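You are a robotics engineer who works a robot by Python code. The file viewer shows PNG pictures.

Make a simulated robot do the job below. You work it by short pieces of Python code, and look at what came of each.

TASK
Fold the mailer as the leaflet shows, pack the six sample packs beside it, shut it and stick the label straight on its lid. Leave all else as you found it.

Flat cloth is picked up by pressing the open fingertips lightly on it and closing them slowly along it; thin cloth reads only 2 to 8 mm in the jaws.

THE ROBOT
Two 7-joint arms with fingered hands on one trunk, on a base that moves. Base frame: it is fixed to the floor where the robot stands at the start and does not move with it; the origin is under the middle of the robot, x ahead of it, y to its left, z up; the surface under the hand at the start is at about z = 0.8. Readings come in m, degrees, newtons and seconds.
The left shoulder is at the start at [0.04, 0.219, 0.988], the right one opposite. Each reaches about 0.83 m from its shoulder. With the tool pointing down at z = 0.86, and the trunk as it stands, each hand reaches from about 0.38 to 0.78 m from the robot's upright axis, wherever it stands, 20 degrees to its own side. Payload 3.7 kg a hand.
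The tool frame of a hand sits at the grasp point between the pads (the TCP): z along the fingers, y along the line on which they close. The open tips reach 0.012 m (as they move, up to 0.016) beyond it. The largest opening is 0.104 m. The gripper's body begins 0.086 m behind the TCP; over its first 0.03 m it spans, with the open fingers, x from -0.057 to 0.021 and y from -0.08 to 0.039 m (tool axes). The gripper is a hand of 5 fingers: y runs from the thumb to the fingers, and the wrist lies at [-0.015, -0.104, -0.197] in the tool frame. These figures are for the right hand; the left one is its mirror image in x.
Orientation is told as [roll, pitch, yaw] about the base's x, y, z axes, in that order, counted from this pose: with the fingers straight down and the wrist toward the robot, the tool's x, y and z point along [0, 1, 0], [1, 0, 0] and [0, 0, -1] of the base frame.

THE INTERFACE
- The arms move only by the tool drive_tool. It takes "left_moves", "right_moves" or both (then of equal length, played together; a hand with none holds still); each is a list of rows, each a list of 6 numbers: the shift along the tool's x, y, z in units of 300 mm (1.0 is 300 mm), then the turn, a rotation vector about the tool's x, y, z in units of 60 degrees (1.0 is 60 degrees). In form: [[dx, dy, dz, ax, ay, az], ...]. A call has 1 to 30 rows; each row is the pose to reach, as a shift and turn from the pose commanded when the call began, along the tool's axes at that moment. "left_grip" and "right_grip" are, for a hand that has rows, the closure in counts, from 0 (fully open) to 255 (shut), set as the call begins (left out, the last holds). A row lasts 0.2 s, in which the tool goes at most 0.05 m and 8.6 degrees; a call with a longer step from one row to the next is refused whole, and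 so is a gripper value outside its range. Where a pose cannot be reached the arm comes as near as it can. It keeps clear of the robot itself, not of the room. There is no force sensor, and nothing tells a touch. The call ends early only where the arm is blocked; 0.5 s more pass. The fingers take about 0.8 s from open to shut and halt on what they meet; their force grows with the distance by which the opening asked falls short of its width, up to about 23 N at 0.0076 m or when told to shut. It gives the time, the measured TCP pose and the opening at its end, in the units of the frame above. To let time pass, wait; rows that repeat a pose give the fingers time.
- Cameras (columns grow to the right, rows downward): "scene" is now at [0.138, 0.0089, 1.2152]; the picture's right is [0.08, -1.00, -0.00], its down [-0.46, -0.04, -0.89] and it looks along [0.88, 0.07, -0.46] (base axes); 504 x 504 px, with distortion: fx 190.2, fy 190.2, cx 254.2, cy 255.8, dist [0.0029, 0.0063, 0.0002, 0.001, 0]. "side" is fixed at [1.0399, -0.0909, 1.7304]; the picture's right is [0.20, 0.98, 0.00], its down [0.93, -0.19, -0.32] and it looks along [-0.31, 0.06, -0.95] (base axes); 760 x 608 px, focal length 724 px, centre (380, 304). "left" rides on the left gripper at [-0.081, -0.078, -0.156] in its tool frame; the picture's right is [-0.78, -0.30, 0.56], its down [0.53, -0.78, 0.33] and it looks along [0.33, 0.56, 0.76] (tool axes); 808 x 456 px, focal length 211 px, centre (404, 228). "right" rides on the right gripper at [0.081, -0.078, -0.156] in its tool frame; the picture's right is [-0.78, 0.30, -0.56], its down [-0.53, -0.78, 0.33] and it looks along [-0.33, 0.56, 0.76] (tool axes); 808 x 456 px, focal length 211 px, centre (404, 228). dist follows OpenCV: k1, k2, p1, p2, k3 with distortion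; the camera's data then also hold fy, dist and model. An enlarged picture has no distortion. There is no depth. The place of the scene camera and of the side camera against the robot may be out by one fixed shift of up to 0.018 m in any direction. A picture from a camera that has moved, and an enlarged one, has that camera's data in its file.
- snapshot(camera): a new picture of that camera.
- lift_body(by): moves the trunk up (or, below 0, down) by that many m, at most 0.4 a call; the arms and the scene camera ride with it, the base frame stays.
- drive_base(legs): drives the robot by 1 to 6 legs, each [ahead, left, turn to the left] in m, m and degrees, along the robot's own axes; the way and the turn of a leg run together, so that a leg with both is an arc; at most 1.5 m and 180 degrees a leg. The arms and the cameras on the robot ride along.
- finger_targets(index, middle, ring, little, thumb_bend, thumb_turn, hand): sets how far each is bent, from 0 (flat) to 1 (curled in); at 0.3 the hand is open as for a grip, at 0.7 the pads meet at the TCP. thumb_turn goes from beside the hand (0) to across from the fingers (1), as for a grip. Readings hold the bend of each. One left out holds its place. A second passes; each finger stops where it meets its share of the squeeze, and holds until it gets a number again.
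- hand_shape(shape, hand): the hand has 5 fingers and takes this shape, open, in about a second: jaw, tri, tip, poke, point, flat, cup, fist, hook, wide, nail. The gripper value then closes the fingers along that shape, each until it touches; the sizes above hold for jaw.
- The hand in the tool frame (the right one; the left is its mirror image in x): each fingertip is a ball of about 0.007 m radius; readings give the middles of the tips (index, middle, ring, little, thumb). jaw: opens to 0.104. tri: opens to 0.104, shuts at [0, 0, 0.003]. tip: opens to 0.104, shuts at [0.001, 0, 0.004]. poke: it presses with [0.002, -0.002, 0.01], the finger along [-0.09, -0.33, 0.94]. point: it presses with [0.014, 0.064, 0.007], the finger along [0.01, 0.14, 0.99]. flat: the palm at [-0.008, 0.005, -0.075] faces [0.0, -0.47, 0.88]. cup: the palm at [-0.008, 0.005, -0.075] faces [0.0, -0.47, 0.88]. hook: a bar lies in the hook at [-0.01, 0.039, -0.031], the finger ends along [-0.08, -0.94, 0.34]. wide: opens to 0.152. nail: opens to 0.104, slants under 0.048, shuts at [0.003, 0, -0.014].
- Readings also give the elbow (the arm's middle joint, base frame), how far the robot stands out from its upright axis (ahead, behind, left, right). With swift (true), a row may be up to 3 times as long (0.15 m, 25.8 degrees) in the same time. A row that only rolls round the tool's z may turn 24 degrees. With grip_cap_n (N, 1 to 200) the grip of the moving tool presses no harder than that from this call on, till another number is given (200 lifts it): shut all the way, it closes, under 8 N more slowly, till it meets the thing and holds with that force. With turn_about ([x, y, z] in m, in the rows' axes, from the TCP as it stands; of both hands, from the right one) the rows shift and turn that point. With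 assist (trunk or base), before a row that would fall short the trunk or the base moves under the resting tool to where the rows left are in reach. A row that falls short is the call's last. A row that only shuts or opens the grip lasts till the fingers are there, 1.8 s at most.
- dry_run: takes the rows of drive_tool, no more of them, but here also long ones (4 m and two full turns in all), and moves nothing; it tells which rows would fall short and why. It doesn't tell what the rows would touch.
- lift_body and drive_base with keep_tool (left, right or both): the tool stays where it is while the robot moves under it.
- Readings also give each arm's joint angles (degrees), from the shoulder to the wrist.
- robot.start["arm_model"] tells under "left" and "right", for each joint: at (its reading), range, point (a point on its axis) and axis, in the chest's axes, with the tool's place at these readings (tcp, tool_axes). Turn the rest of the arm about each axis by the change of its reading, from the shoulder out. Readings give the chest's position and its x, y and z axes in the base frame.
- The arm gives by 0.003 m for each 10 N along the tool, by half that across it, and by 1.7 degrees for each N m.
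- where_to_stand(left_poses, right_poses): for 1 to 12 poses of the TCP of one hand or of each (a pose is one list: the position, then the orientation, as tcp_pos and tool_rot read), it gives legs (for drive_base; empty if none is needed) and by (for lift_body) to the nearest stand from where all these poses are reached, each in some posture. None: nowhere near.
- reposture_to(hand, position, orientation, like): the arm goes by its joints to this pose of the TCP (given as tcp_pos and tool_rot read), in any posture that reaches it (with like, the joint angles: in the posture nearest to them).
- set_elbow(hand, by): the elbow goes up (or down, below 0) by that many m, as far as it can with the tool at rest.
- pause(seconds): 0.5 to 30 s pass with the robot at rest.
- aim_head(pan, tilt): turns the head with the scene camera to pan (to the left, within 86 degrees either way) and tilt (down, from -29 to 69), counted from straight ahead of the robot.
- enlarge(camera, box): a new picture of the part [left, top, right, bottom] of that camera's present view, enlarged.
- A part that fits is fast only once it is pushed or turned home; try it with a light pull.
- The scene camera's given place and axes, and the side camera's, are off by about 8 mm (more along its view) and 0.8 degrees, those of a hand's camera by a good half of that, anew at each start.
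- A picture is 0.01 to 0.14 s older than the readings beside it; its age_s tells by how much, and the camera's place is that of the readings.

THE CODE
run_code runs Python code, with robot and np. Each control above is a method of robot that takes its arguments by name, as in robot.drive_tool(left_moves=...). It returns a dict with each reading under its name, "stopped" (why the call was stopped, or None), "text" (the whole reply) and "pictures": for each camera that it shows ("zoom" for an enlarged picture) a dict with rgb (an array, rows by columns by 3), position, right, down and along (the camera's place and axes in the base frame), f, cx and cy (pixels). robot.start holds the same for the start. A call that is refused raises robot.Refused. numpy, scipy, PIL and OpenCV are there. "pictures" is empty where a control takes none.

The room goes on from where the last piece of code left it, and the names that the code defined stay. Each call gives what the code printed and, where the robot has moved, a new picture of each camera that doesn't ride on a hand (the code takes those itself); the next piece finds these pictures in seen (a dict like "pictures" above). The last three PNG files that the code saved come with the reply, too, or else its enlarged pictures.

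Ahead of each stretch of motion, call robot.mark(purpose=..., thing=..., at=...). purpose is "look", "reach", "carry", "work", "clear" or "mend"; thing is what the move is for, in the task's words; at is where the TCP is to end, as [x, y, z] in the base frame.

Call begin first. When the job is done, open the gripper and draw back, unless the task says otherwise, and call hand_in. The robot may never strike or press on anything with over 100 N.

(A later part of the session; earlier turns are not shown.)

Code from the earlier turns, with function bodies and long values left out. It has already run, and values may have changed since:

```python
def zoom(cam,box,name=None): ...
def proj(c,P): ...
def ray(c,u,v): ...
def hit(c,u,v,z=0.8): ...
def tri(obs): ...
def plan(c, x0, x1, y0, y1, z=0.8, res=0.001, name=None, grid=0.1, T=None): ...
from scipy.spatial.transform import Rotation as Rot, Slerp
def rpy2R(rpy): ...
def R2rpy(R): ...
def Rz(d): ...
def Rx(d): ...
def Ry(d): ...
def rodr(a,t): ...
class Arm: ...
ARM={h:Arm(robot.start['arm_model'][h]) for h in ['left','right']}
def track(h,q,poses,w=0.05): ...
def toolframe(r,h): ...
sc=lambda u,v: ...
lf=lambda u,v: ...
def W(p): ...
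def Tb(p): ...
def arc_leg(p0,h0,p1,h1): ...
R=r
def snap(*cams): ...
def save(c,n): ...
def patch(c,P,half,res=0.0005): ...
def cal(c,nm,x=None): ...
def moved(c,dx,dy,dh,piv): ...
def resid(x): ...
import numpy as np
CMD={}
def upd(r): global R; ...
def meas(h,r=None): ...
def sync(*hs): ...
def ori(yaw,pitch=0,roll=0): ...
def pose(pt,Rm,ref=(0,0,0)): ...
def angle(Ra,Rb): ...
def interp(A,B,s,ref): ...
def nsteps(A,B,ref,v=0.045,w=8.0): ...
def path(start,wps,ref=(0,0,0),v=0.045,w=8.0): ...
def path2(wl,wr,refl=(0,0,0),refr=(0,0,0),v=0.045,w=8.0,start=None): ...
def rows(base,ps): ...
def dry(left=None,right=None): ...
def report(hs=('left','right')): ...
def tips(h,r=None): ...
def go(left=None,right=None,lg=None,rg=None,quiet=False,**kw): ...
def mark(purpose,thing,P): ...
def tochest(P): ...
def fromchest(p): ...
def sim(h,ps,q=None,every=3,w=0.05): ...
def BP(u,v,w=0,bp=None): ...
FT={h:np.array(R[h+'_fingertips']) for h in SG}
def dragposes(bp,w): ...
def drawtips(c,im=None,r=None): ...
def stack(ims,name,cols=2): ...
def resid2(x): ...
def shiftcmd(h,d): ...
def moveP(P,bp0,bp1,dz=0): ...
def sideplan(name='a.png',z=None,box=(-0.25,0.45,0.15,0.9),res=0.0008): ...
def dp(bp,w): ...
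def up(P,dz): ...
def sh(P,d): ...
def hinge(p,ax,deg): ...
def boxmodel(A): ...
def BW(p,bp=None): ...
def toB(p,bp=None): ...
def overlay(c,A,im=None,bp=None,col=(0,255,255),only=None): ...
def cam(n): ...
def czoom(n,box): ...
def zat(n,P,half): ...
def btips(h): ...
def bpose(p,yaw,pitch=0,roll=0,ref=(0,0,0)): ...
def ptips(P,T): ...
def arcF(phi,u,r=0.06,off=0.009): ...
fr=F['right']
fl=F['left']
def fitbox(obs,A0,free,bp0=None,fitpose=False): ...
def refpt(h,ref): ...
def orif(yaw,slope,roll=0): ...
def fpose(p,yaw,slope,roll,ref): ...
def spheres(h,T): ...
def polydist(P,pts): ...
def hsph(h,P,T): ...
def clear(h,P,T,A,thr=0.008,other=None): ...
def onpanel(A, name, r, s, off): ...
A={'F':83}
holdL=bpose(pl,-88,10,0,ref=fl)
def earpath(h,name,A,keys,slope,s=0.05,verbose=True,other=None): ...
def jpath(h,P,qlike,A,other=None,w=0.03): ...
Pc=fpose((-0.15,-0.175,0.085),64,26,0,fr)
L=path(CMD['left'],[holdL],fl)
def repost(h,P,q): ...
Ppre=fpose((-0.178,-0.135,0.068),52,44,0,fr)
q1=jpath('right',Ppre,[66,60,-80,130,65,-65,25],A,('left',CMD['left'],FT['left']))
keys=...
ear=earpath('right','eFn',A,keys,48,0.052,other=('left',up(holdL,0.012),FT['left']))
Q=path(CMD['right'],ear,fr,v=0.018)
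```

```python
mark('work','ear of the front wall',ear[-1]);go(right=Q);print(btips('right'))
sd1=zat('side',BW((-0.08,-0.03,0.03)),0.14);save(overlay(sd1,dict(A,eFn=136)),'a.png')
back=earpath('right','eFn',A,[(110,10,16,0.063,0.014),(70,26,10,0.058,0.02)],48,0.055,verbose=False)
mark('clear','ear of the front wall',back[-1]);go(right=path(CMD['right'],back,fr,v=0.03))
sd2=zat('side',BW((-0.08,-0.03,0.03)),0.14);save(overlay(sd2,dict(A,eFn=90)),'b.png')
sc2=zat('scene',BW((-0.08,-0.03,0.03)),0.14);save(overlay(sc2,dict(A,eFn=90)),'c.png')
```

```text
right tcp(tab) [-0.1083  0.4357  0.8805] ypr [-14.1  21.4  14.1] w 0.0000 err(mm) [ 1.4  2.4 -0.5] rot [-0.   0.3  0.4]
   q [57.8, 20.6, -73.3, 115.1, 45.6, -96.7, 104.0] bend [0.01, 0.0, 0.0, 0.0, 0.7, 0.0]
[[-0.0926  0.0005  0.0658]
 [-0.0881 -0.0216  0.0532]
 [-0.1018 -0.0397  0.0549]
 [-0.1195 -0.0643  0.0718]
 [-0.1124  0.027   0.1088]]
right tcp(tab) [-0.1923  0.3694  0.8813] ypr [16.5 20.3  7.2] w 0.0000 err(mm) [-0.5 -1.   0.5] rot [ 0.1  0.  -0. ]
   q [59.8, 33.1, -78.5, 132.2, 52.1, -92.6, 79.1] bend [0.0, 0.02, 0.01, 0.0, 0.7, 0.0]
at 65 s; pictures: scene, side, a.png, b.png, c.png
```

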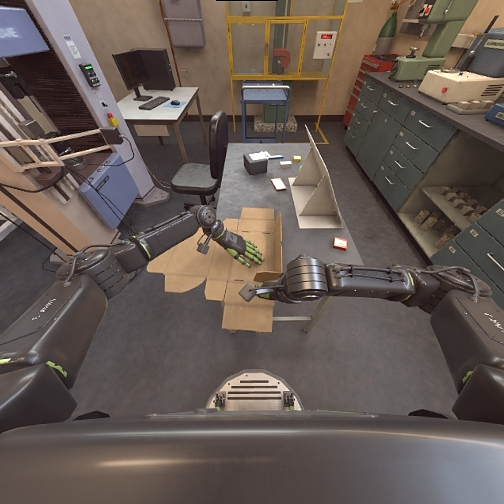

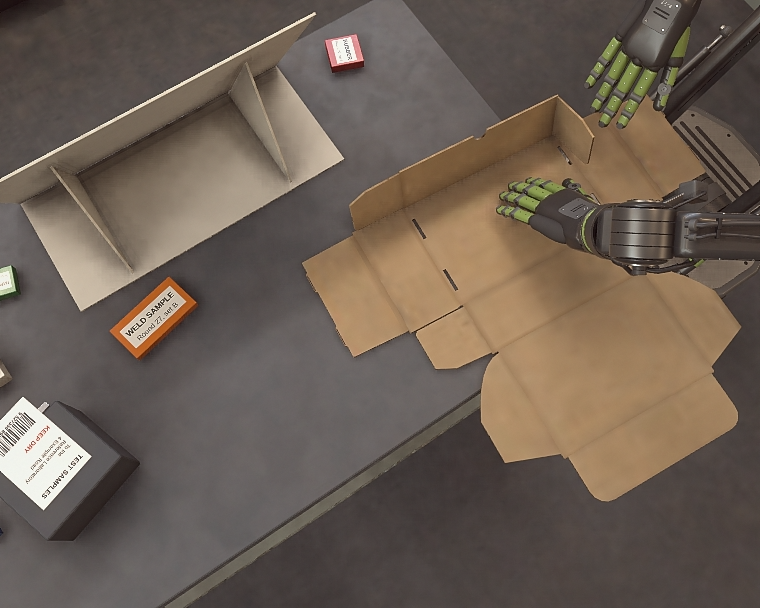

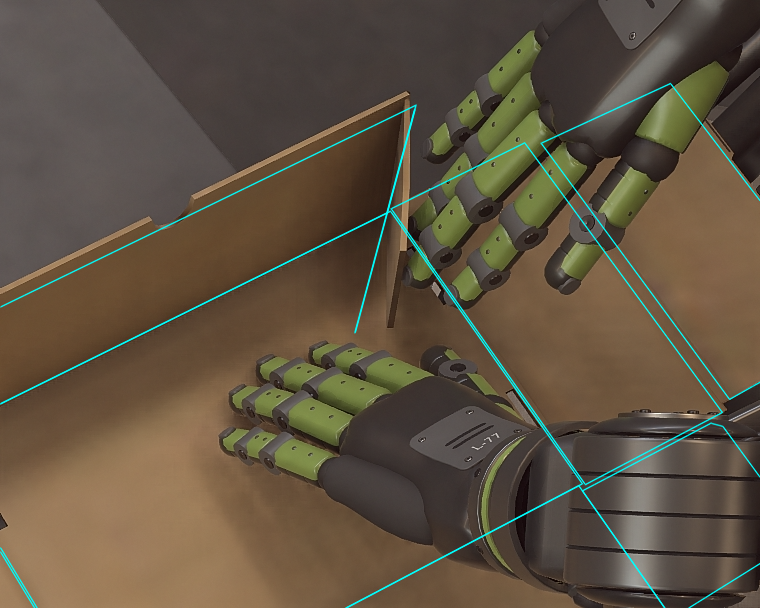

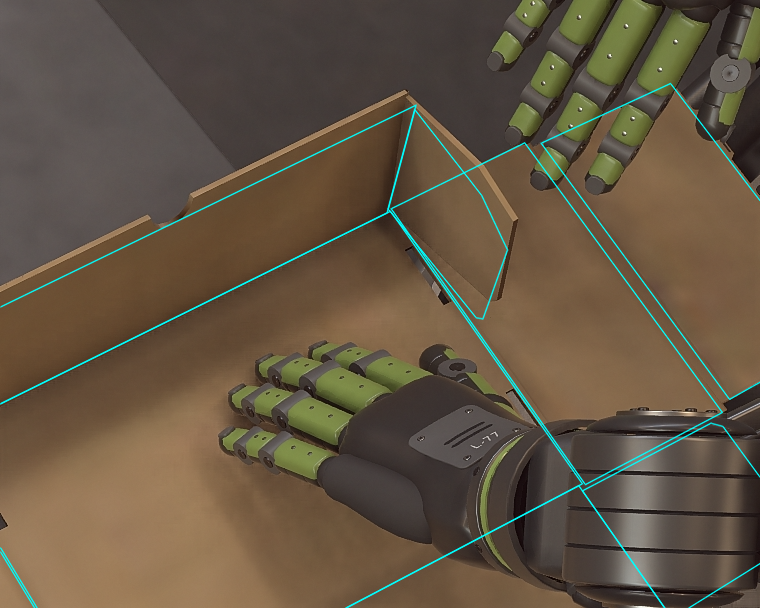

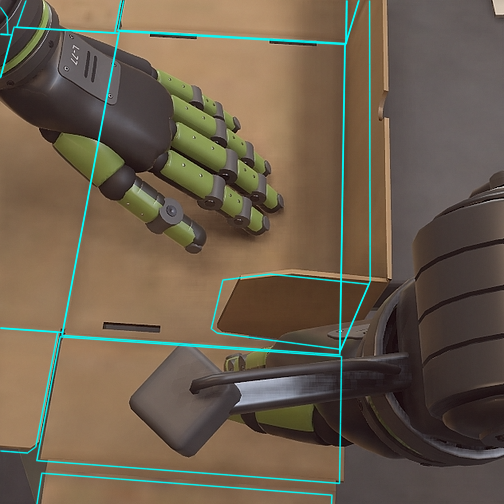

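```python
A1,_=fitbox([(sd1,404,97,'F',3),(sd1,400,250,'eFn',3),(sd1,387,327,'eFn',1)],{'F':75,'eFn':125},['F','eFn'])
A,_=fitbox([(sd2,404,97,'F',3),(sd2,513,222,'eFn',3),(sd2,496,299,'eFn',1),(sc2,386,278,'F',3),(sc2,240,277,'eFn',3)],{'F':75,'eFn':85},['F','eFn'])
print(boxmodel(A)['eFn'])
save(overlay(sd2,A),'a.png')
```

```text
{'F': 77.1, 'eFn': 125.1} [ 0.079   0.4095 -4.5   ] res mm [0.8, -1.5, 0.2, 0.2, -0.2, -0.2]
{'F': 76.4, 'eFn': 85.5} [ 0.079   0.4095 -4.5   ] res mm [0.2, -2.1, -0.1, -0.6, -3.4, 0.8, 0.3, 3.3, -0.9, 3.2]
[[-0.125  -0.0827  0.0029]
 [-0.1307 -0.012   0.0201]
 [-0.131  -0.009   0.0249]
 [-0.131  -0.0215  0.0764]
 [-0.1291 -0.0476  0.0824]
 [-0.125  -0.0997  0.0729]]
at 65 s; pictures: a.png
```

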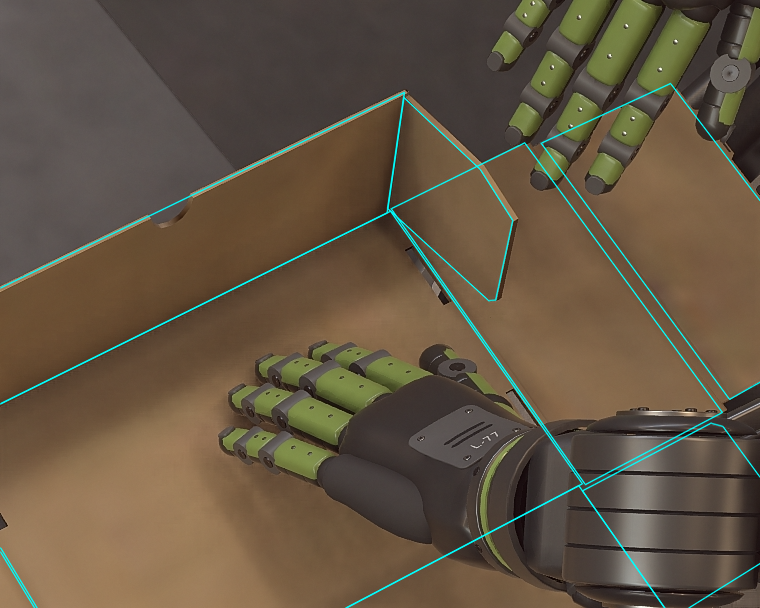

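```python
def arcB(phi,u,r=0.06,off=0.010):
    c,s=np.cos(np.radians(phi)),np.sin(np.radians(phi));return (u,0.082+r*c+off*s,r*s-off*c)
def backpath(y0,y1,sl,verbose=False):
    pre=[fpose((-0.06,0.0,0.06),-70,36,0,fl),fpose((-0.215,0.13,0.05),-35,22,0,fl),fpose((-0.235,0.20,0.0),y0,-2,0,fl),fpose((-0.225,0.205,-0.035),y0,sl,0,fl),fpose((-0.112,0.14,-0.022),y0,sl,0,fl)]
    ks=[(0,-0.112,y0,sl),(22,-0.11,y0,sl),(45,-0.095,(y0*2+y1)/3,sl/2),(70,-0.08,(y0+2*y1)/3,5),(95,-0.07,y1,14),(118,-0.07,y1,20),(138,-0.07,y1,24)]
    fold=[fpose(arcB(p,u),y,s,0,fl) for p,u,y,s in ks]
    if verbose:
        for P in path(CMD['left'],pre,fl)[1:]: print('pre',ptips(P,FT['left'])[1].round(3),clear('left',P,FT['left'],A))
        for k,P in zip(ks,fold): print(k,clear('left',P,FT['left'],dict(A,B=k[0])))
    return pre,fold
pre,foldB=backpath(-38,-62,-14,True)
L=path(CMD['left'],pre+foldB,fl);q=sim('left',L,every=2);dry(left=L)
keysB=[(0,-50,0,0.056,0.0135),(35,-44,-5,0.056,0.0105),(65,-32,-10,0.058,0.0105),(95,-18,-15,0.06,0.0105),(118,-8,-18,0.063,0.013),(136,0,-20,0.066,0.017)]
earB=earpath('left','eBn',dict(A,B=85),keysB,48,0.05)
L2=path(L[-1],[fpose((-0.12,0.125,0.055),-55,35,0,fl)]+earB,fl);sim('left',L2,q);dry(left=L+L2);
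```

```text
pre [-0.049 -0.009  0.038] 
pre [-0.06 -0.    0.06] 
pre [-0.091  0.026  0.058] 
pre [-0.122  0.052  0.056] 
pre [-0.153  0.078  0.054] 
pre [-0.184  0.104  0.052] 
pre [-0.215  0.13   0.05 ] 
pre [-0.22   0.148  0.037] 
pre [-0.225  0.165  0.025] 
pre [-0.23   0.183  0.013] 
pre [-0.235  0.2    0.   ] 
pre [-0.23   0.202 -0.017] 
pre [-0.225  0.205 -0.035] 
pre [-0.187  0.183 -0.031] 
pre [-0.15   0.162 -0.026] 
pre [-0.112  0.14  -0.022] TABLE:ringT 3
(0, -0.112, -38, -14) B:midT 1,mid 2,ringT 5 | L:ringT 3,ring 4,mid 7 | eBn:mid 3,midT 7 | Wn:ring 5,mid 6,ringP 7,midP 8 | TABLE:ringT 3
(22, -0.11, -38, -14) B:midT 1,mid 5,idxT 6 | eBn:idxT 5,mid 6,idx 7
(45, -0.095, -46.0, -7.0) B:idxT 1,midT 1,idx 5,mid 6 | eBn:idxT 3,idx 5,thT 8
(70, -0.08, -54.0, 5) B:idxT -0,midT 1,idx 6,mid 8
(95, -0.07, -62, 14) B:midT 1,idxT 2
(118, -0.07, -62, 20) B:midT 1,idxT 2
(138, -0.07, -62, 24) B:midT 1,idxT 2
0 [ 65.  29. -78.  75.  89. -64. -47.] elbow [-0.19  0.77  1.06] wrist [0.03 0.57 1.03] 
2 [ 66.  40. -77.  96.  82. -62. -23.] elbow [-0.21  0.82  1.08] wrist [-0.03  0.59  1.07] 
4 [ 55.  59. -77. 120.  65. -50.   0.] elbow [-0.3   0.89  1.08] wrist [-0.14  0.65  1.05] 
6 [ 38.  76. -75. 136.  36. -38.  28.] elbow [-0.38  0.93  1.11] wrist [-0.25  0.69  1.02] 
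8 [ 16.  85. -72. 135. -16. -21.  71.] elbow [-0.43  0.95  1.14] wrist [-0.31  0.73  0.97] 
10 [  -2.   82.  -63.  118. -103.  -22.  150.] elbow [-0.44  0.94  1.12] wrist [-0.33  0.79  0.89] 
12 [  13.   71.  -85.   97. -125.  -43.  170.] elbow [-0.42  0.93  1.07] wrist [-0.33  0.82  0.81] 
14 [  30.   61. -105.   86. -117.  -53.  169.] elbow [-0.36  0.9   1.03] wrist [-0.29  0.8   0.76] 
16 [  38.   53. -103.   84. -112.  -44.  169.] elbow [-0.33  0.87  1.02] wrist [-0.22  0.75  0.77] 
18 [  41.   58. -104.   92. -109.  -41.  166.] elbow [-0.33  0.89  1.04] wrist [-0.22  0.75  0.81] 
20 [  78.   52. -145.   96.  -98.  -44.  170.] elbow [-0.25  0.87  1.12] wrist [-0.18  0.76  0.86] 
21 [  85.   54. -145.  101.  -98.  -32.  170.] elbow [-0.25  0.88  1.15] wrist [-0.16  0.75  0.9 ] FAIL 0.005 1.7
22 [  92.   54. -145.  105.  -97.  -21.  170.] elbow [-0.25  0.88  1.17] wrist [-0.14  0.74  0.94] FAIL 0.011 3.4
23 [  96.   52. -145.  106.  -96.  -14.  170.] elbow [-0.24  0.87  1.19] wrist [-0.13  0.72  0.96] FAIL 0.015 4.8
24 [ 100.   49. -145.  107.  -95.   -7.  170.] elbow [-0.23  0.86  1.2 ] wrist [-0.11  0.7   0.99] FAIL 0.020 6.3
26 [  92.   48. -125.  102.  -74.   18.  150.] elbow [-0.22  0.86  1.18] wrist [-0.07  0.66  1.01] 
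DRY: every row is in reach
left fingertips at the last pose, as now bent (base frame): [[0.666, 0.29, 0.853], [0.675, 0.267, 0.848], [0.697, 0.258, 0.852], [0.729, 0.259, 0.864], [0.675, 0.341, 0.872]]
0 [-0.181  0.1    0.052] eBn:idxT 0,midT 4,idx 5
35 [-0.177  0.059  0.053] eBn:midT 2,mid 7,idxT 8
65 [-0.159  0.034  0.053] eBn:midT 2,mid 8,ringT 8 | Wn:palm 8
95 [-0.13   0.021  0.053] eBn:midT 2,ringT 3,mid 7,ring 8 | Wn:palm -3,litP 4,lit 7
118 [-0.107  0.02   0.053] eBn:ringT 1,midT 4,ring 5 | Wn:palm 2
136 [-0.089  0.024  0.053] eBn:ringT 1,ring 5,litT 5,midT 8
0 [  97.   52. -130.  108.  -82.   19.  160.] elbow [-0.24  0.87  1.2 ] wrist [-0.09  0.68  1.03] 
3 [  21.   47.  -26.  124. -119.   89.  169.] elbow [-0.35  0.86  0.98] wrist [-0.15  0.67  1.08] 
5 [  13.   24.  -16.  131. -138.  113.  170.] elbow [-0.37  0.75  0.9 ] wrist [-0.17  0.63  1.08] FAIL 0.013 2.2
6 [   9.   17.  -15.  131. -145.  113.  170.] elbow [-0.38  0.72  0.88] wrist [-0.18  0.61  1.07] FAIL 0.025 4.3
7 [   6.   10.  -14.  131. -154.  113.  170.] elbow [-0.4   0.68  0.87] wrist [-0.19  0.59  1.06] FAIL 0.031 5.3
8 [   4.    3.  -14.  131. -162.  113.  170.] elbow [-0.41  0.64  0.87] wrist [-0.19  0.58  1.06] FAIL 0.035 6.0
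9 [   3.   -0.  -11.  130. -162.  113.  170.] elbow [-0.41  0.63  0.87] wrist [-0.19  0.58  1.05] FAIL 0.038 7.6
10 [   3.   -4.   -7.  129. -162.  113.  170.] elbow [-0.41  0.61  0.87] wrist [-0.18  0.59  1.05] FAIL 0.041 10.0
11 [   3.   -7.   -3.  128. -162.  113.  170.] elbow [-0.41  0.59  0.87] wrist [-0.18  0.6   1.05] FAIL 0.047 12.9
12 [   3.  -11.    1.  127. -162.  113.  170.] elbow [-0.41  0.57  0.87] wrist [-0.17  0.61  1.04] FAIL 0.055 16.0
13 [   4.  -14.    5.  127. -162.  113.  170.] elbow [-0.41  0.56  0.88] wrist [-0.17  0.61  1.04] FAIL 0.064 19.1
14 [   4.  -17.    9.  126. -162.  113.  170.] elbow [-0.41  0.54  0.88] wrist [-0.17  0.62  1.04] FAIL 0.075 22.2
15 [   1.  -20.   11.  126. -162.  106.  170.] elbow [-0.42  0.53  0.88] wrist [-0.18  0.62  1.02] FAIL 0.080 24.5
16 [   0.  -21.   12.  124. -162.  103.  170.] elbow [-0.43  0.52  0.88] wrist [-0.18  0.62  1.  ] FAIL 0.090 26.2
DRY: every row is in reach
left fingertips at the last pose, as now bent (base frame): [[0.631, 0.276, 0.867], [0.65, 0.281, 0.853], [0.667, 0.298, 0.856], [0.681, 0.325, 0.87], [0.597, 0.29, 0.909]]
at 65 s; pictures: scene, side
```

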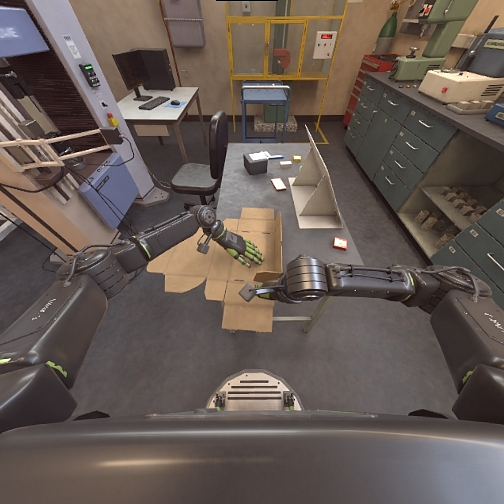

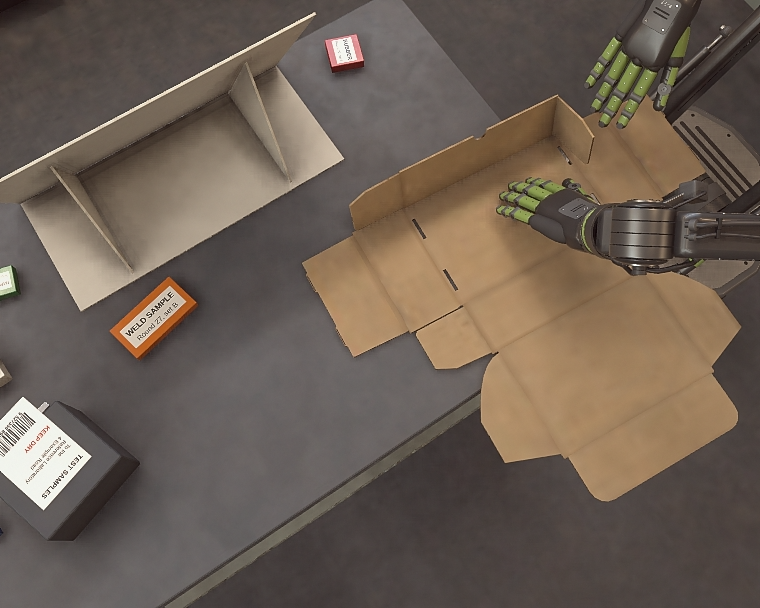

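```python
mark('reach','base of the mailer',BW((-0.005,-0.055,0.01)))
upd(robot.hand_shape(shape='jaw',hand='right'));print(R['right_fingertips'],btips('right'))
JT={'right':np.array([[0.006,0.058,0.003],[-0.0105,0.058,0.0044],[-0.028,0.059,0.0],[-0.043,0.057,-0.019],[0,-0.0585,0.002]])};JT['left']=JT['right']*[-1,1,1]
cur=refpt('right',(0,0,0));print(cur)
wr=[bpose((-0.22,-0.06,0.115),28,14,4),bpose((-0.13,-0.09,0.135),48,6,0),bpose((-0.03,-0.072,0.115),80,0),bpose((-0.005,-0.072,0.09),85,0),bpose((-0.005,-0.07,0.035),85,0),bpose((-0.005,-0.056,0.018),85,0),bpose((-0.005,-0.056,0.0114-0.007),85,0)+(0.007,)]
pre,foldB=backpath(-38,-62,-14)
wl=pre[:3]
L1,Q1=path2(wl,wr[:3],fl,(0,0,0))
Q2=path(Q1[-1],wr[3:],v=0.03)
for i,(a,b) in enumerate(zip(L1+[L1[-1]]*len(Q2),Q1+Q2)):
    s=clear('right',b,JT['right'],A,other=('left',a,FT['left']))
    if s: print(i,s)
dry(L1+[L1[-1]]*len(Q2),Q1+Q2);
```

```text
[[0.0059, 0.0604, 0.0011], [-0.0114, 0.0592, 0.003], [-0.0269, 0.0613, 0.0006], [-0.0452, 0.0599, -0.022], [0.009, -0.0504, 0.0046]] [[-0.2167 -0.0356  0.0569]
 [-0.213  -0.0523  0.0535]
 [-0.2054 -0.0662  0.0532]
 [-0.1926 -0.0838  0.0725]
 [-0.3159 -0.0697  0.0927]]
[-0.2669 -0.0603  0.0778]
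16 F:thB 6,th 7
17 base:midT 5,idxT 6 | F:thB -8,th -6
18 base:midT -2,idxT -1,ringT 2,mid 7 | F:thB -14,th -5 | TABLE:midT 3
19 base:midT -9,idxT -8,ringT -5,mid 0 | F:thB -13,th -3 | TABLE:midT -4
DRY: every row is in reach
left fingertips at the last pose, as now bent (base frame): [[0.758, 0.489, 0.801], [0.775, 0.471, 0.8], [0.799, 0.472, 0.8], [0.829, 0.488, 0.8], [0.747, 0.543, 0.799]]
right fingertips at the last pose, as now bent (base frame): [[0.656, 0.193, 0.804], [0.66, 0.177, 0.803], [0.663, 0.161, 0.807], [0.665, 0.145, 0.826], [0.542, 0.163, 0.805]]
at 67 s; pictures: scene, side
```

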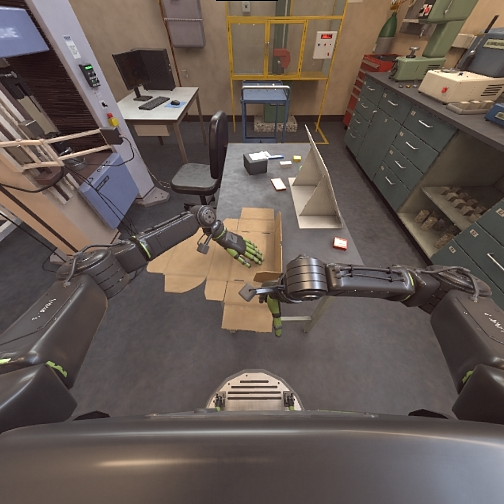

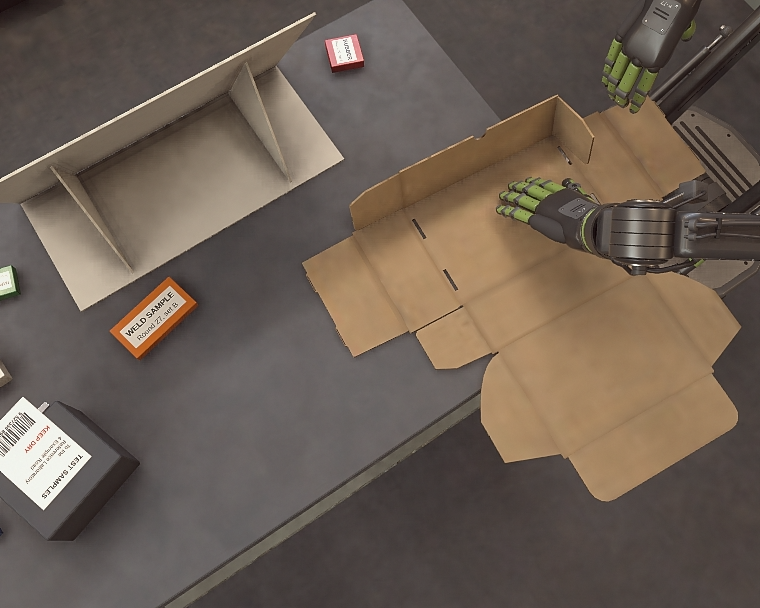

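```python
mark('reach','base of the mailer',wr[-1])
go(L1,Q1+Q2);print(btips('right'),R['right_fingertips'])
sideplan('a.png');
sd2=zat('side',BW((-0.02,-0.03,0.03)),0.17);save(overlay(sd2,dict(A,F=88)),'b.png')
sc2=zat('scene',BW((-0.04,-0.03,0.03)),0.17);save(overlay(sc2,dict(A,F=88)),'c.png')
```

```text
left tcp(tab) [-0.209   0.6757  0.7305] ypr [-42.3 -30.3  -0.2] w 0.0001 err(mm) [-1.8  0.7 -2.6] rot [-0.3 -0.1  0.1]
   q [-2.3, 77.3, -66.0, 106.6, -124.2, -31.8, 168.6] bend [0.0, 0.01, 0.0, 0.0, 0.7, 0.0]
right tcp(tab) [0.07   0.3547 0.8131] ypr [80.7 -0.9 -0.4] w 0.0952 err(mm) [0.4 0.6 5.7] rot [ 0.8 -0.5  0.2]
   q [61.4, 21.4, -68.8, 60.2, 92.5, -59.9, -55.3] bend [0.31, 0.3, 0.3, 0.32, 0.35, 0.97]
[[-0.0058  0.0038  0.0079]
 [ 0.0107  0.0026  0.0067]
 [ 0.0269  0.0019  0.0104]
 [ 0.0427 -0.003   0.0311]
 [-0.01   -0.1131  0.0078]] [[0.0061, 0.0588, 0.0031], [-0.0104, 0.059, 0.0044], [-0.0266, 0.0597, 0.0008], [-0.0429, 0.0565, -0.0198], [0.0005, -0.058, 0.0014]]
at 73 s; pictures: scene, side, a.png, b.png, c.png
```

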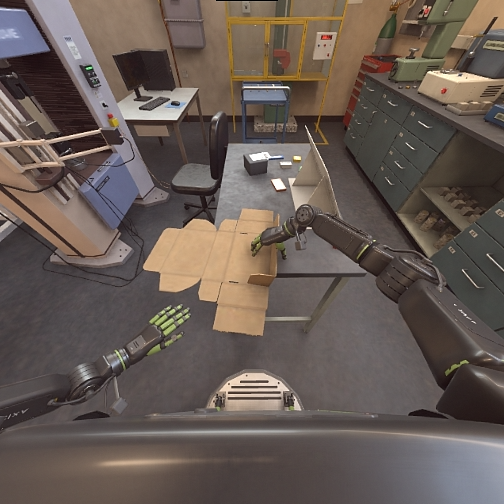

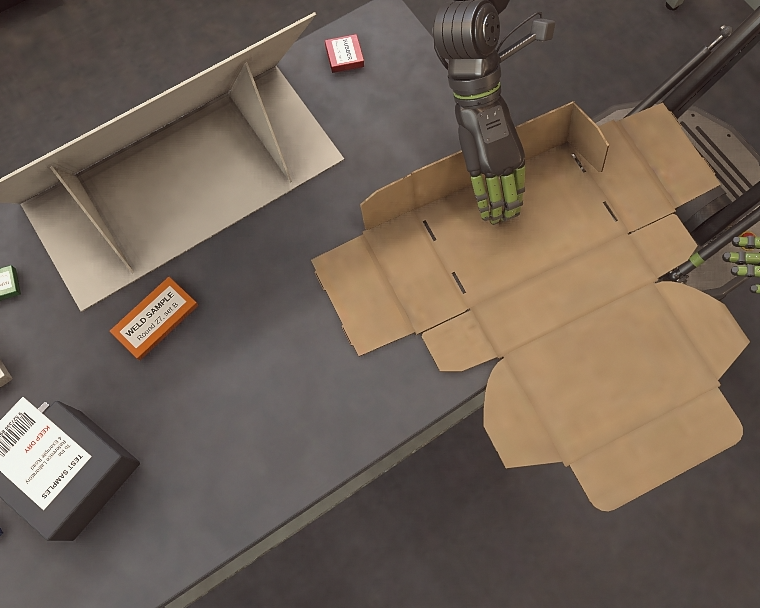

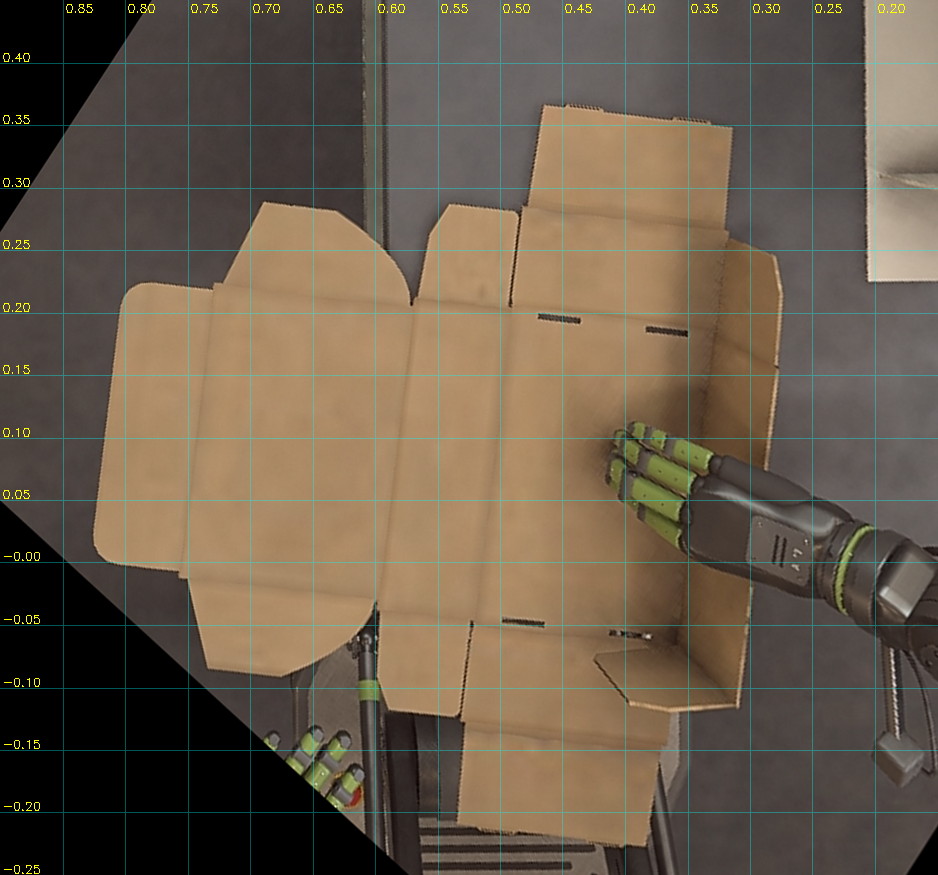

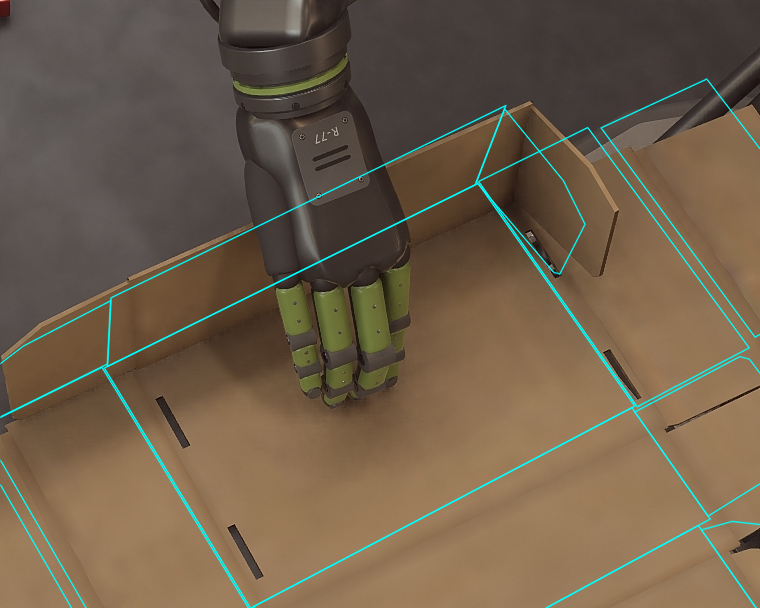

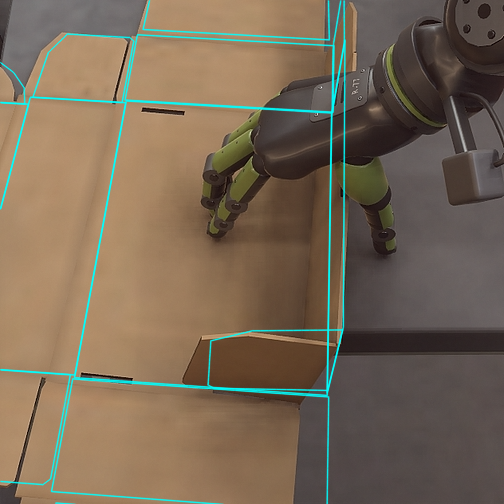

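```python
BOX=[0.0685,0.424,-6.9]
A,_=fitbox([(sd2,530,105,'F',3),(sd2,614,212,'eFn',3),(sd2,598,276,'eFn',1),(sc2,201,335,'eFn',3)],{'F':75,'eFn':85},['F','eFn'])
print(btips('right'))
def backpath2(y0,y1,sl,u0=-0.112,verbose=False):
    pre=[fpose((-0.215,0.205,-0.033),y0,sl,0,fl),fpose((u0,0.143,-0.022),y0,sl,0,fl)]
    ks=[(0,u0,y0,sl),(22,u0+0.002,y0,sl),(45,-0.095,(y0*2+y1)/3,sl/2),(70,-0.08,(y0+2*y1)/3,5),(95,-0.07,y1,14),(118,-0.07,y1,20),(136,-0.07,y1,24)]
    fold=[fpose(arcB(p,u,0.062),y,s,0,fl) for p,u,y,s in ks]
    if verbose:
        for P in path(CMD['left'],pre,fl): print('pre',ptips(P,FT['left'])[1].round(3),clear('left',P,FT['left'],A))
        for k,P in zip(ks,fold): print(k,clear('left',P,FT['left'],dict(A,B=k[0])),'||',clear('right',up(CMD['right'],0.006),JT['right'],dict(A,B=k[0]),0.0))
    return pre,fold
pre,foldB=backpath2(-36,-60,-14,verbose=True)
L1=path(CMD['left'],pre,fl,v=0.035);L2=path(pre[-1],foldB,fl,v=0.016);print(len(L1),len(L2));dry(left=L1+L2);
```

```text
{'F': 76.5, 'eFn': 87.3} [ 0.0685  0.424  -6.9   ] res mm [1.2, -2.2, -0.4, -0.4, -3.9, -0.1, -0.4, 4.3]
[[ 0.0062 -0.0096  0.0079]
 [ 0.0227 -0.0101  0.0067]
 [ 0.0389 -0.0101  0.0104]
 [ 0.0549 -0.0143  0.0311]
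 [ 0.0069 -0.1266  0.0078]]
pre [-0.223  0.191 -0.017] 
pre [-0.215  0.205 -0.033] 
pre [-0.181  0.184 -0.029] 
pre [-0.146  0.164 -0.026] 
pre [-0.112  0.143 -0.022] 
(0, -0.112, -36, -14) B:midT 1,mid 2,ringT 6 | L:ringT 3,ring 4,mid 6 | eBn:mid 3,midT 7 | Wn:ring 4,mid 6,ringP 7,ringT 7 || base:midT -3,idxT -2 | F:thB -1
(22, -0.11, -36, -14) B:midT 1,mid 5,idxT 6 | L:mid 8 | eBn:idxT 4,mid 6,idx 7 || base:midT -3,idxT -2 | F:thB -1
(45, -0.095, -44.0, -7.0) B:idxT 0,midT 1,idx 4,mid 6 | eBn:idxT 3,idx 4,thT 6 || base:midT -3,idxT -2 | F:thB -1
(70, -0.08, -52.0, 5) B:idxT -1,midT 1,idx 5,mid 8 || base:midT -3,idxT -2 | F:thB -1
(95, -0.07, -60, 14) B:idxT 1,midT 1 || base:midT -3,idxT -2 | F:thB -1
(118, -0.07, -60, 20) B:idxT 1,midT 1 || base:midT -3,idxT -2 | F:thB -1
(136, -0.07, -60, 24) B:midT 1,idxT 1 || base:midT -3,idxT -2 | F:thB -1 | T:wrist -17
6 13
DRY: left hand would fall short: row 11, 12, 13, 14, 15, 16, 17, 18, 19 (row 11: joint 3, 7 at its end (1 is at the shoulder); short by 0.005 m and 2.0 degrees; another posture of the arm reaches the last pose; with assist the robot looks for a place from which the rows are in reach)
left fingertips at the last pose, as now bent (base frame): [[0.68, 0.304, 0.856], [0.69, 0.284, 0.847], [0.71, 0.272, 0.855], [0.742, 0.273, 0.866], [0.689, 0.355, 0.875]]
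at 75 s; pictures: scene, side
```

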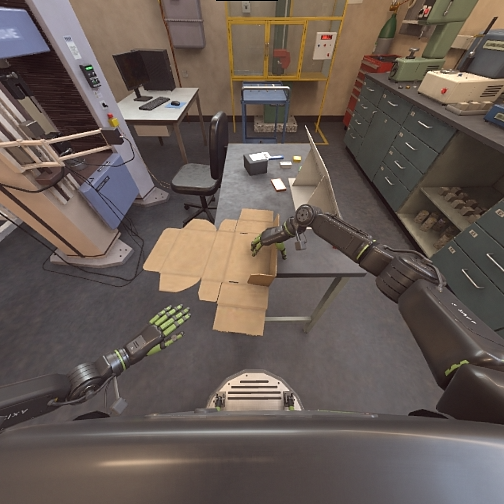

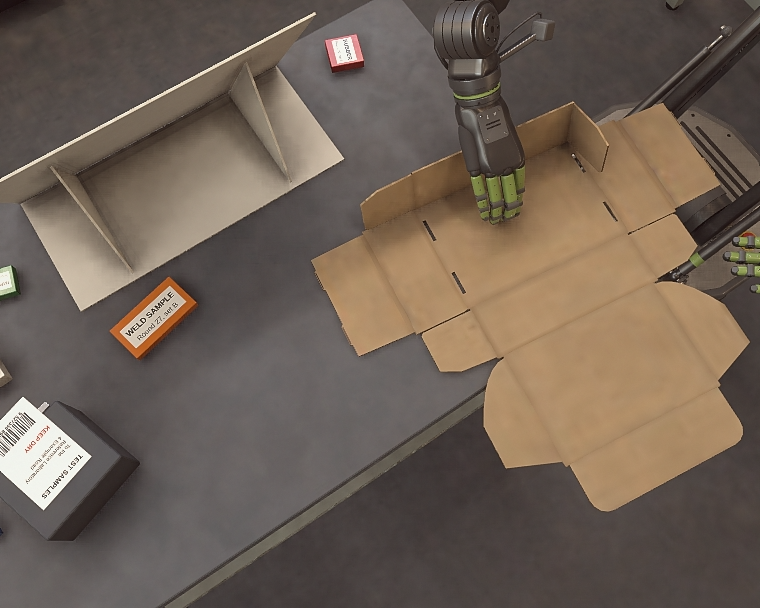

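```python
def mk(ks): return [fpose(arcB(p,u,r_),y,s,ro,fl) for p,u,r_,y,s,ro in ks]
opts={
'a':[(0,-.112,.062,-36,-14,0),(22,-.11,.062,-36,-14,0),(45,-.095,.062,-38,-4,0),(70,-.075,.06,-38,10,0),(95,-.06,.058,-40,22,0),(118,-.06,.058,-44,32,0),(136,-.06,.06,-50,38,0)],
'b':[(0,-.112,.062,-36,-14,0),(22,-.11,.062,-38,-14,8),(45,-.095,.062,-45,-7,18),(70,-.075,.062,-50,6,20),(95,-.06,.062,-52,20,16),(118,-.06,.062,-52,30,10),(136,-.06,.062,-52,38,4)],
'c':[(0,-.112,.062,-36,-14,0),(22,-.11,.062,-37,-13,5),(45,-.095,.062,-40,-4,10),(70,-.075,.06,-42,10,12),(95,-.06,.06,-44,24,10),(118,-.06,.06,-48,34,5),(136,-.06,.06,-52,40,0)]}
earB=earpath('left','eBn',dict(A,B=85),keysB,48,0.05,verbose=False)
for k,ks in opts.items():
    fo=mk(ks);L2=path(pre[-1],fo,fl,v=0.016);print(k,len(L2));dry(left=L1+L2)
    for kk,P in zip(ks,fo): print('  ',kk[0],clear('left',P,FT['left'],dict(A,B=kk[0]),0.004))
    sim('left',L1+L2,every=4)
```

```text
a 14
DRY: every row is in reach
left fingertips at the last pose, as now bent (base frame): [[0.679, 0.292, 0.857], [0.695, 0.276, 0.846], [0.715, 0.266, 0.856], [0.744, 0.269, 0.872], [0.676, 0.339, 0.886]]
   0 B:midT 1,mid 2 | L:ringT 3 | eBn:mid 3
   22 B:midT 1
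   45 B:idxT -2,midT 1,idx 1 | eBn:thT -2,idx 1,idxT 2
   70 B:idxT -7,idx -3,midT 1 | eBn:thT -9,th -3
   95 B:idxT -7,idx -2,midT 1,thT 1 | eBn:thT -1 | Wn:thT -3
   118 B:idxT -4,midT 1,idx 3
   136 B:idxT 0,midT 1
0 [  27.   71. -102.   95. -121.  -48.  170.] elbow [-0.4   0.93  1.08] wrist [-0.33  0.83  0.81] 
4 [  49.   54. -125.   82. -106.  -57.  170.] elbow [-0.31  0.88  1.04] wrist [-0.25  0.79  0.77] 
8 [  51.   58. -118.   90. -106.  -47.  168.] elbow [-0.31  0.89  1.06] wrist [-0.22  0.77  0.81] 
12 [  63.   68. -109.  110.  -65.  -10.  130.] elbow [-0.33  0.92  1.11] wrist [-0.18  0.74  0.93] 
16 [ 107.   47. -144.  114.   41.  -14.   54.] elbow [-0.23  0.85  1.23] wrist [-0.12  0.67  1.03] 
19 [ 107.   40. -137.  108.   87.  -26.   10.] elbow [-0.2   0.82  1.24] wrist [-0.08  0.63  1.06] 
b 14
DRY: every row is in reach
left fingertips at the last pose, as now bent (base frame): [[0.679, 0.292, 0.857], [0.694, 0.276, 0.846], [0.712, 0.264, 0.858], [0.741, 0.265, 0.876], [0.678, 0.341, 0.884]]
   0 B:midT 1,mid 2 | L:ringT 3 | eBn:mid 3
   22 B:midT 1
   45 B:midT 1
   70 B:midT 1,idxT 3
   95 B:idxT 0,midT 1
   118 B:idxT -1,midT 1
   136 B:idxT 1,midT 1
0 [  27.   71. -102.   95. -121.  -48.  170.] elbow [-0.4   0.93  1.08] wrist [-0.33  0.83  0.81] 
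4 [  49.   54. -125.   82. -106.  -57.  170.] elbow [-0.31  0.88  1.04] wrist [-0.25  0.79  0.77] 
8 [  50.   58. -116.   89. -106.  -47.  160.] elbow [-0.32  0.89  1.06] wrist [-0.22  0.77  0.81] 
12 [  65.   66. -114.  102. -108.  -16.  153.] elbow [-0.32  0.91  1.11] wrist [-0.16  0.76  0.92] 
16 [  66.   61.  -90.  110. -110.   34.  164.] elbow [-0.29  0.9   1.11] wrist [-0.1   0.69  1.03] 
19 [  48.   46.  -58.  108. -115.   71.  170.] elbow [-0.27  0.85  1.03] wrist [-0.08  0.63  1.07] 
c 14
DRY: every row is in reach
left fingertips at the last pose, as now bent (base frame): [[0.68, 0.292, 0.857], [0.695, 0.276, 0.846], [0.714, 0.265, 0.856], [0.743, 0.267, 0.873], [0.677, 0.338, 0.887]]
   0 B:midT 1,mid 2 | L:ringT 3 | eBn:mid 3
   22 B:midT 1
   45 B:midT 1,idxT 2
   70 B:idxT -2,midT 1,idx 2 | eBn:thT 1
   95 B:idxT -4,midT 1,idx 2 | eBn:thT 3
   118 B:idxT -2,midT 1
   136 B:idxT 1,midT 1
0 [  27.   71. -102.   95. -121.  -48.  170.] elbow [-0.4   0.93  1.08] wrist [-0.33  0.83  0.81] 
4 [  49.   54. -125.   82. -106.  -57.  170.] elbow [-0.31  0.88  1.04] wrist [-0.25  0.79  0.77] 
8 [  50.   59. -117.   91. -105.  -46.  162.] elbow [-0.32  0.89  1.06] wrist [-0.22  0.77  0.81] 
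12 [  62.   68. -108.  109.  -63.  -11.  116.] elbow [-0.33  0.92  1.11] wrist [-0.18  0.74  0.93] 
16 [ 108.   46. -144.  113.   51.  -15.   35.] elbow [-0.23  0.85  1.24] wrist [-0.11  0.67  1.04] 
19 [ 103.   41. -131.  106.   90.  -32.    3.] elbow [-0.21  0.83  1.23] wrist [-0.07  0.62  1.07]
at 78 s; pictures: scene, side
```

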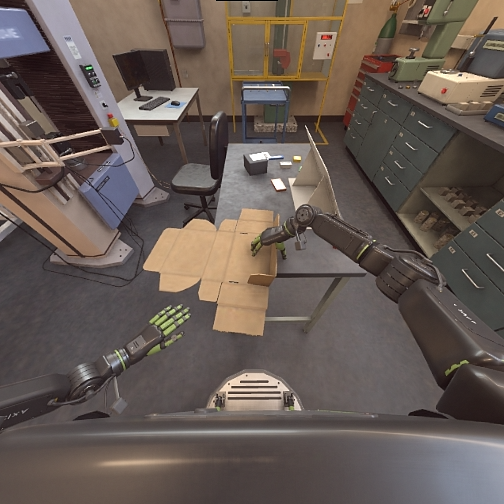

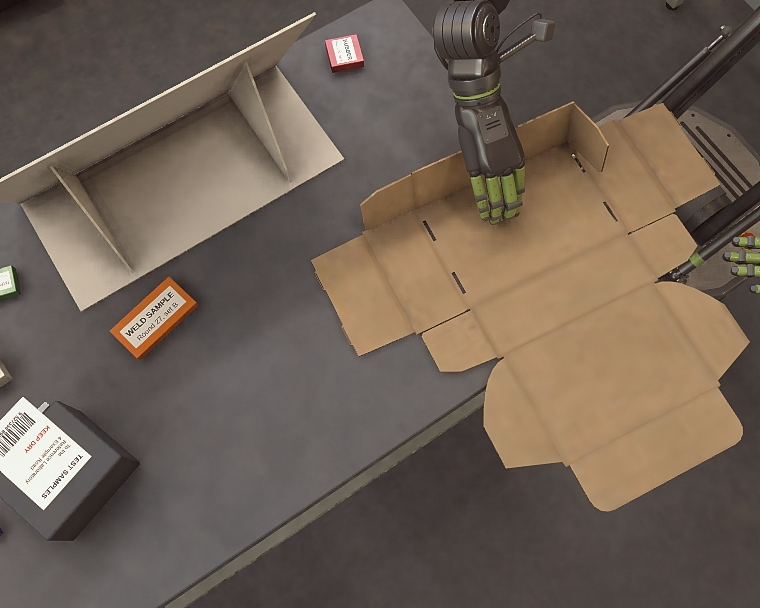

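```python
ks=opts['c'];fo=mk(ks)
mark('reach','back wall of the mailer',pre[-1]);go(left=L1);print(btips('left'))
mark('work','back wall of the mailer',fo[2]);go(left=path(CMD['left'],fo[:3],fl,v=0.014));print(btips('left'),btips('right'))
sd2=zat('side',BW((0,0.1,0.03)),0.3);save(overlay(sd2,dict(A,B=45)),'b.png')
sc2=zat('scene',BW((-0.04,0.1,0.03)),0.25);save(overlay(sc2,dict(A,B=45)),'c.png')
c=cam('right');save(overlay(c,dict(A,B=45)),'r.png')
```

```text
left tcp(tab) [-0.0829  0.6176  0.693 ] ypr [-42.8 -42.2  -0.2] w 0.0001 err(mm) [-2.1  1.2 -2.6] rot [-0.2 -0.  -0. ]
   q [44.5, 53.4, -114.8, 81.4, -109.4, -50.5, 171.4] bend [0.0, 0.01, 0.0, 0.0, 0.7, 0.0]
[[-0.1356  0.133  -0.0266]
 [-0.1132  0.1441 -0.0301]
 [-0.1087  0.1678 -0.0264]
 [-0.1154  0.2003 -0.0311]
 [-0.1897  0.1348 -0.0379]]
left tcp(tab) [-0.0659  0.6286  0.7619] ypr [-52.2 -31.5  11.5] w 0.0961 err(mm) [-2.6  2.3 -4.4] rot [-0.1  0.2  0.1]
   q [56.7, 65.7, -112.7, 102.0, -99.2, -27.0, 151.5] bend [0.03, 0.02, 0.0, 0.0, 0.7, 0.0]
[[-0.1201  0.1257  0.0244]
 [-0.0974  0.1373  0.0277]
 [-0.0909  0.1592  0.0366]
 [-0.0965  0.1911  0.0395]
 [-0.1737  0.132   0.02  ]] [[ 0.0093 -0.007   0.0138]
 [ 0.0271 -0.0073  0.0132]
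 [ 0.042  -0.0077  0.0166]
 [ 0.0578 -0.0123  0.0373]
 [ 0.0093 -0.1258  0.0111]]
at 83 s; pictures: scene, side, b.png, c.png, r.png
```

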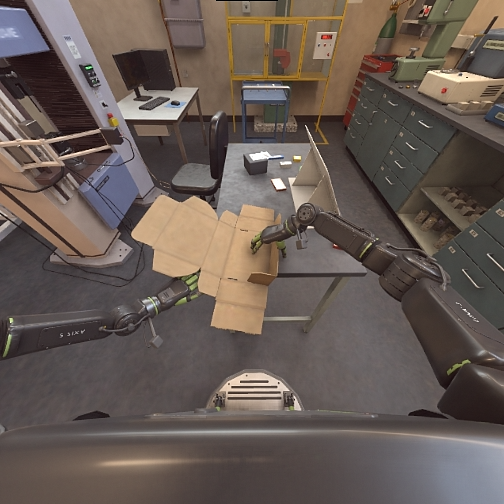

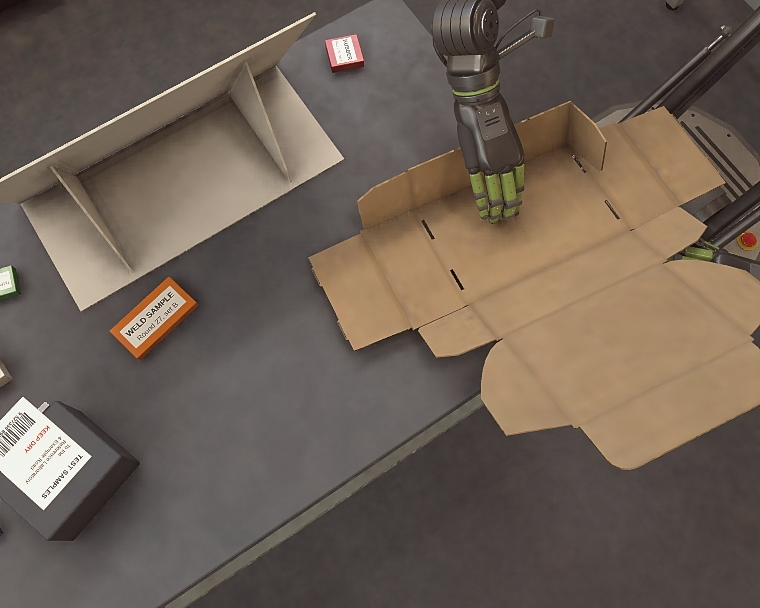

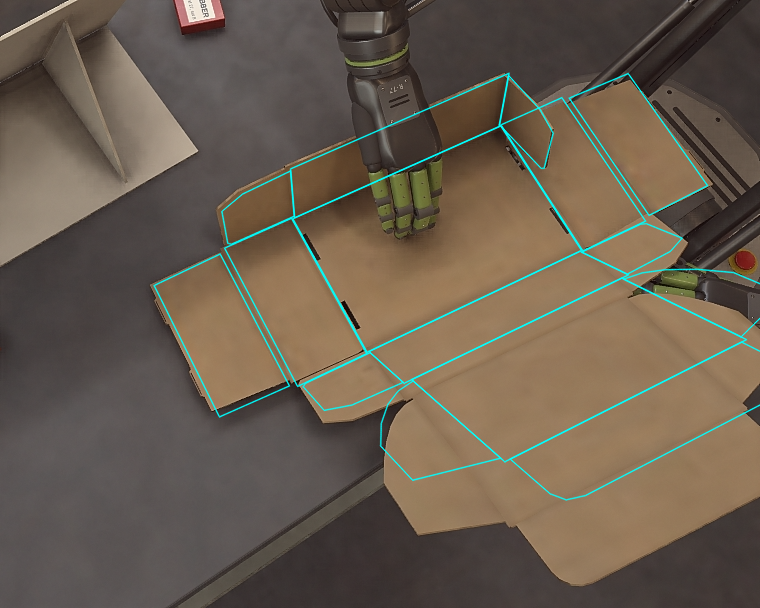

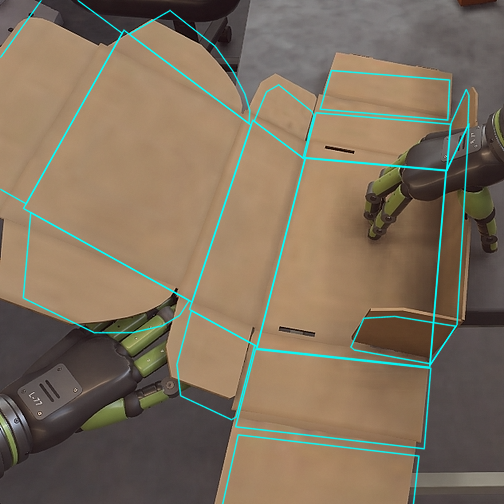

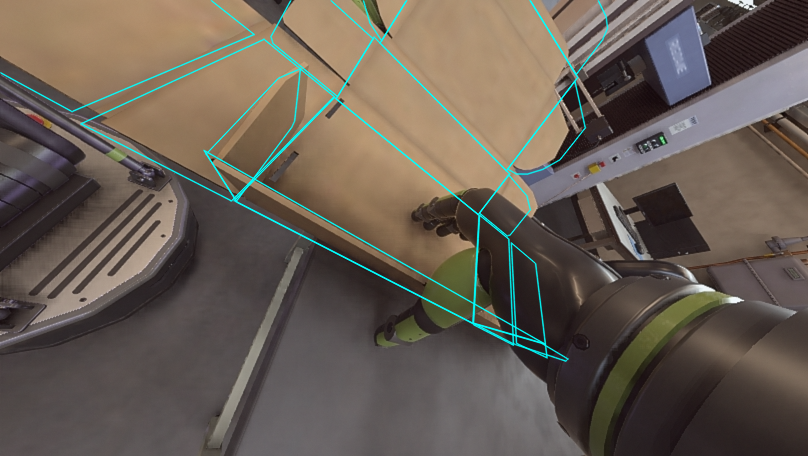

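```python
report();print(R['right_fingertips'],R['left_fingertips'])
zl=czoom('left',[250,60,560,235]);save(overlay(zl,dict(A,B=30)),'a.png')
zr=czoom('right',[250,100,560,275]);save(overlay(zr,dict(A,B=30)),'b.png')
```

```text
left tcp(tab) [-0.0659  0.6286  0.7619] ypr [-52.2 -31.5  11.5] w 0.0961 err(mm) [-2.6  2.3 -4.4] rot [-0.1  0.2  0.1]
   q [56.7, 65.7, -112.7, 102.0, -99.2, -27.0, 151.5] bend [0.03, 0.02, 0.0, 0.0, 0.7, 0.0]
right tcp(tab) [0.0732 0.3569 0.8179] ypr [80.5 -2.  -0.8] w 0.0949 err(mm) [ 3.5  2.8 10.5] rot [ 1.8 -1.1 -0. ]
   q [62.3, 22.3, -70.2, 61.0, 94.6, -58.6, -55.4] bend [0.31, 0.3, 0.3, 0.32, 0.35, 0.97]
[[0.0061, 0.0588, 0.0031], [-0.0117, 0.0593, 0.0039], [-0.0266, 0.0597, 0.0008], [-0.0429, 0.0565, -0.0198], [0.0007, -0.0599, 0.0017]] [[-0.012, 0.0941, -0.022], [0.0115, 0.1024, -0.016], [0.0338, 0.0977, -0.025], [0.0552, 0.0765, -0.0374], [-0.0414, 0.0558, -0.0466]]
at 86 s; pictures: a.png, b.png
```

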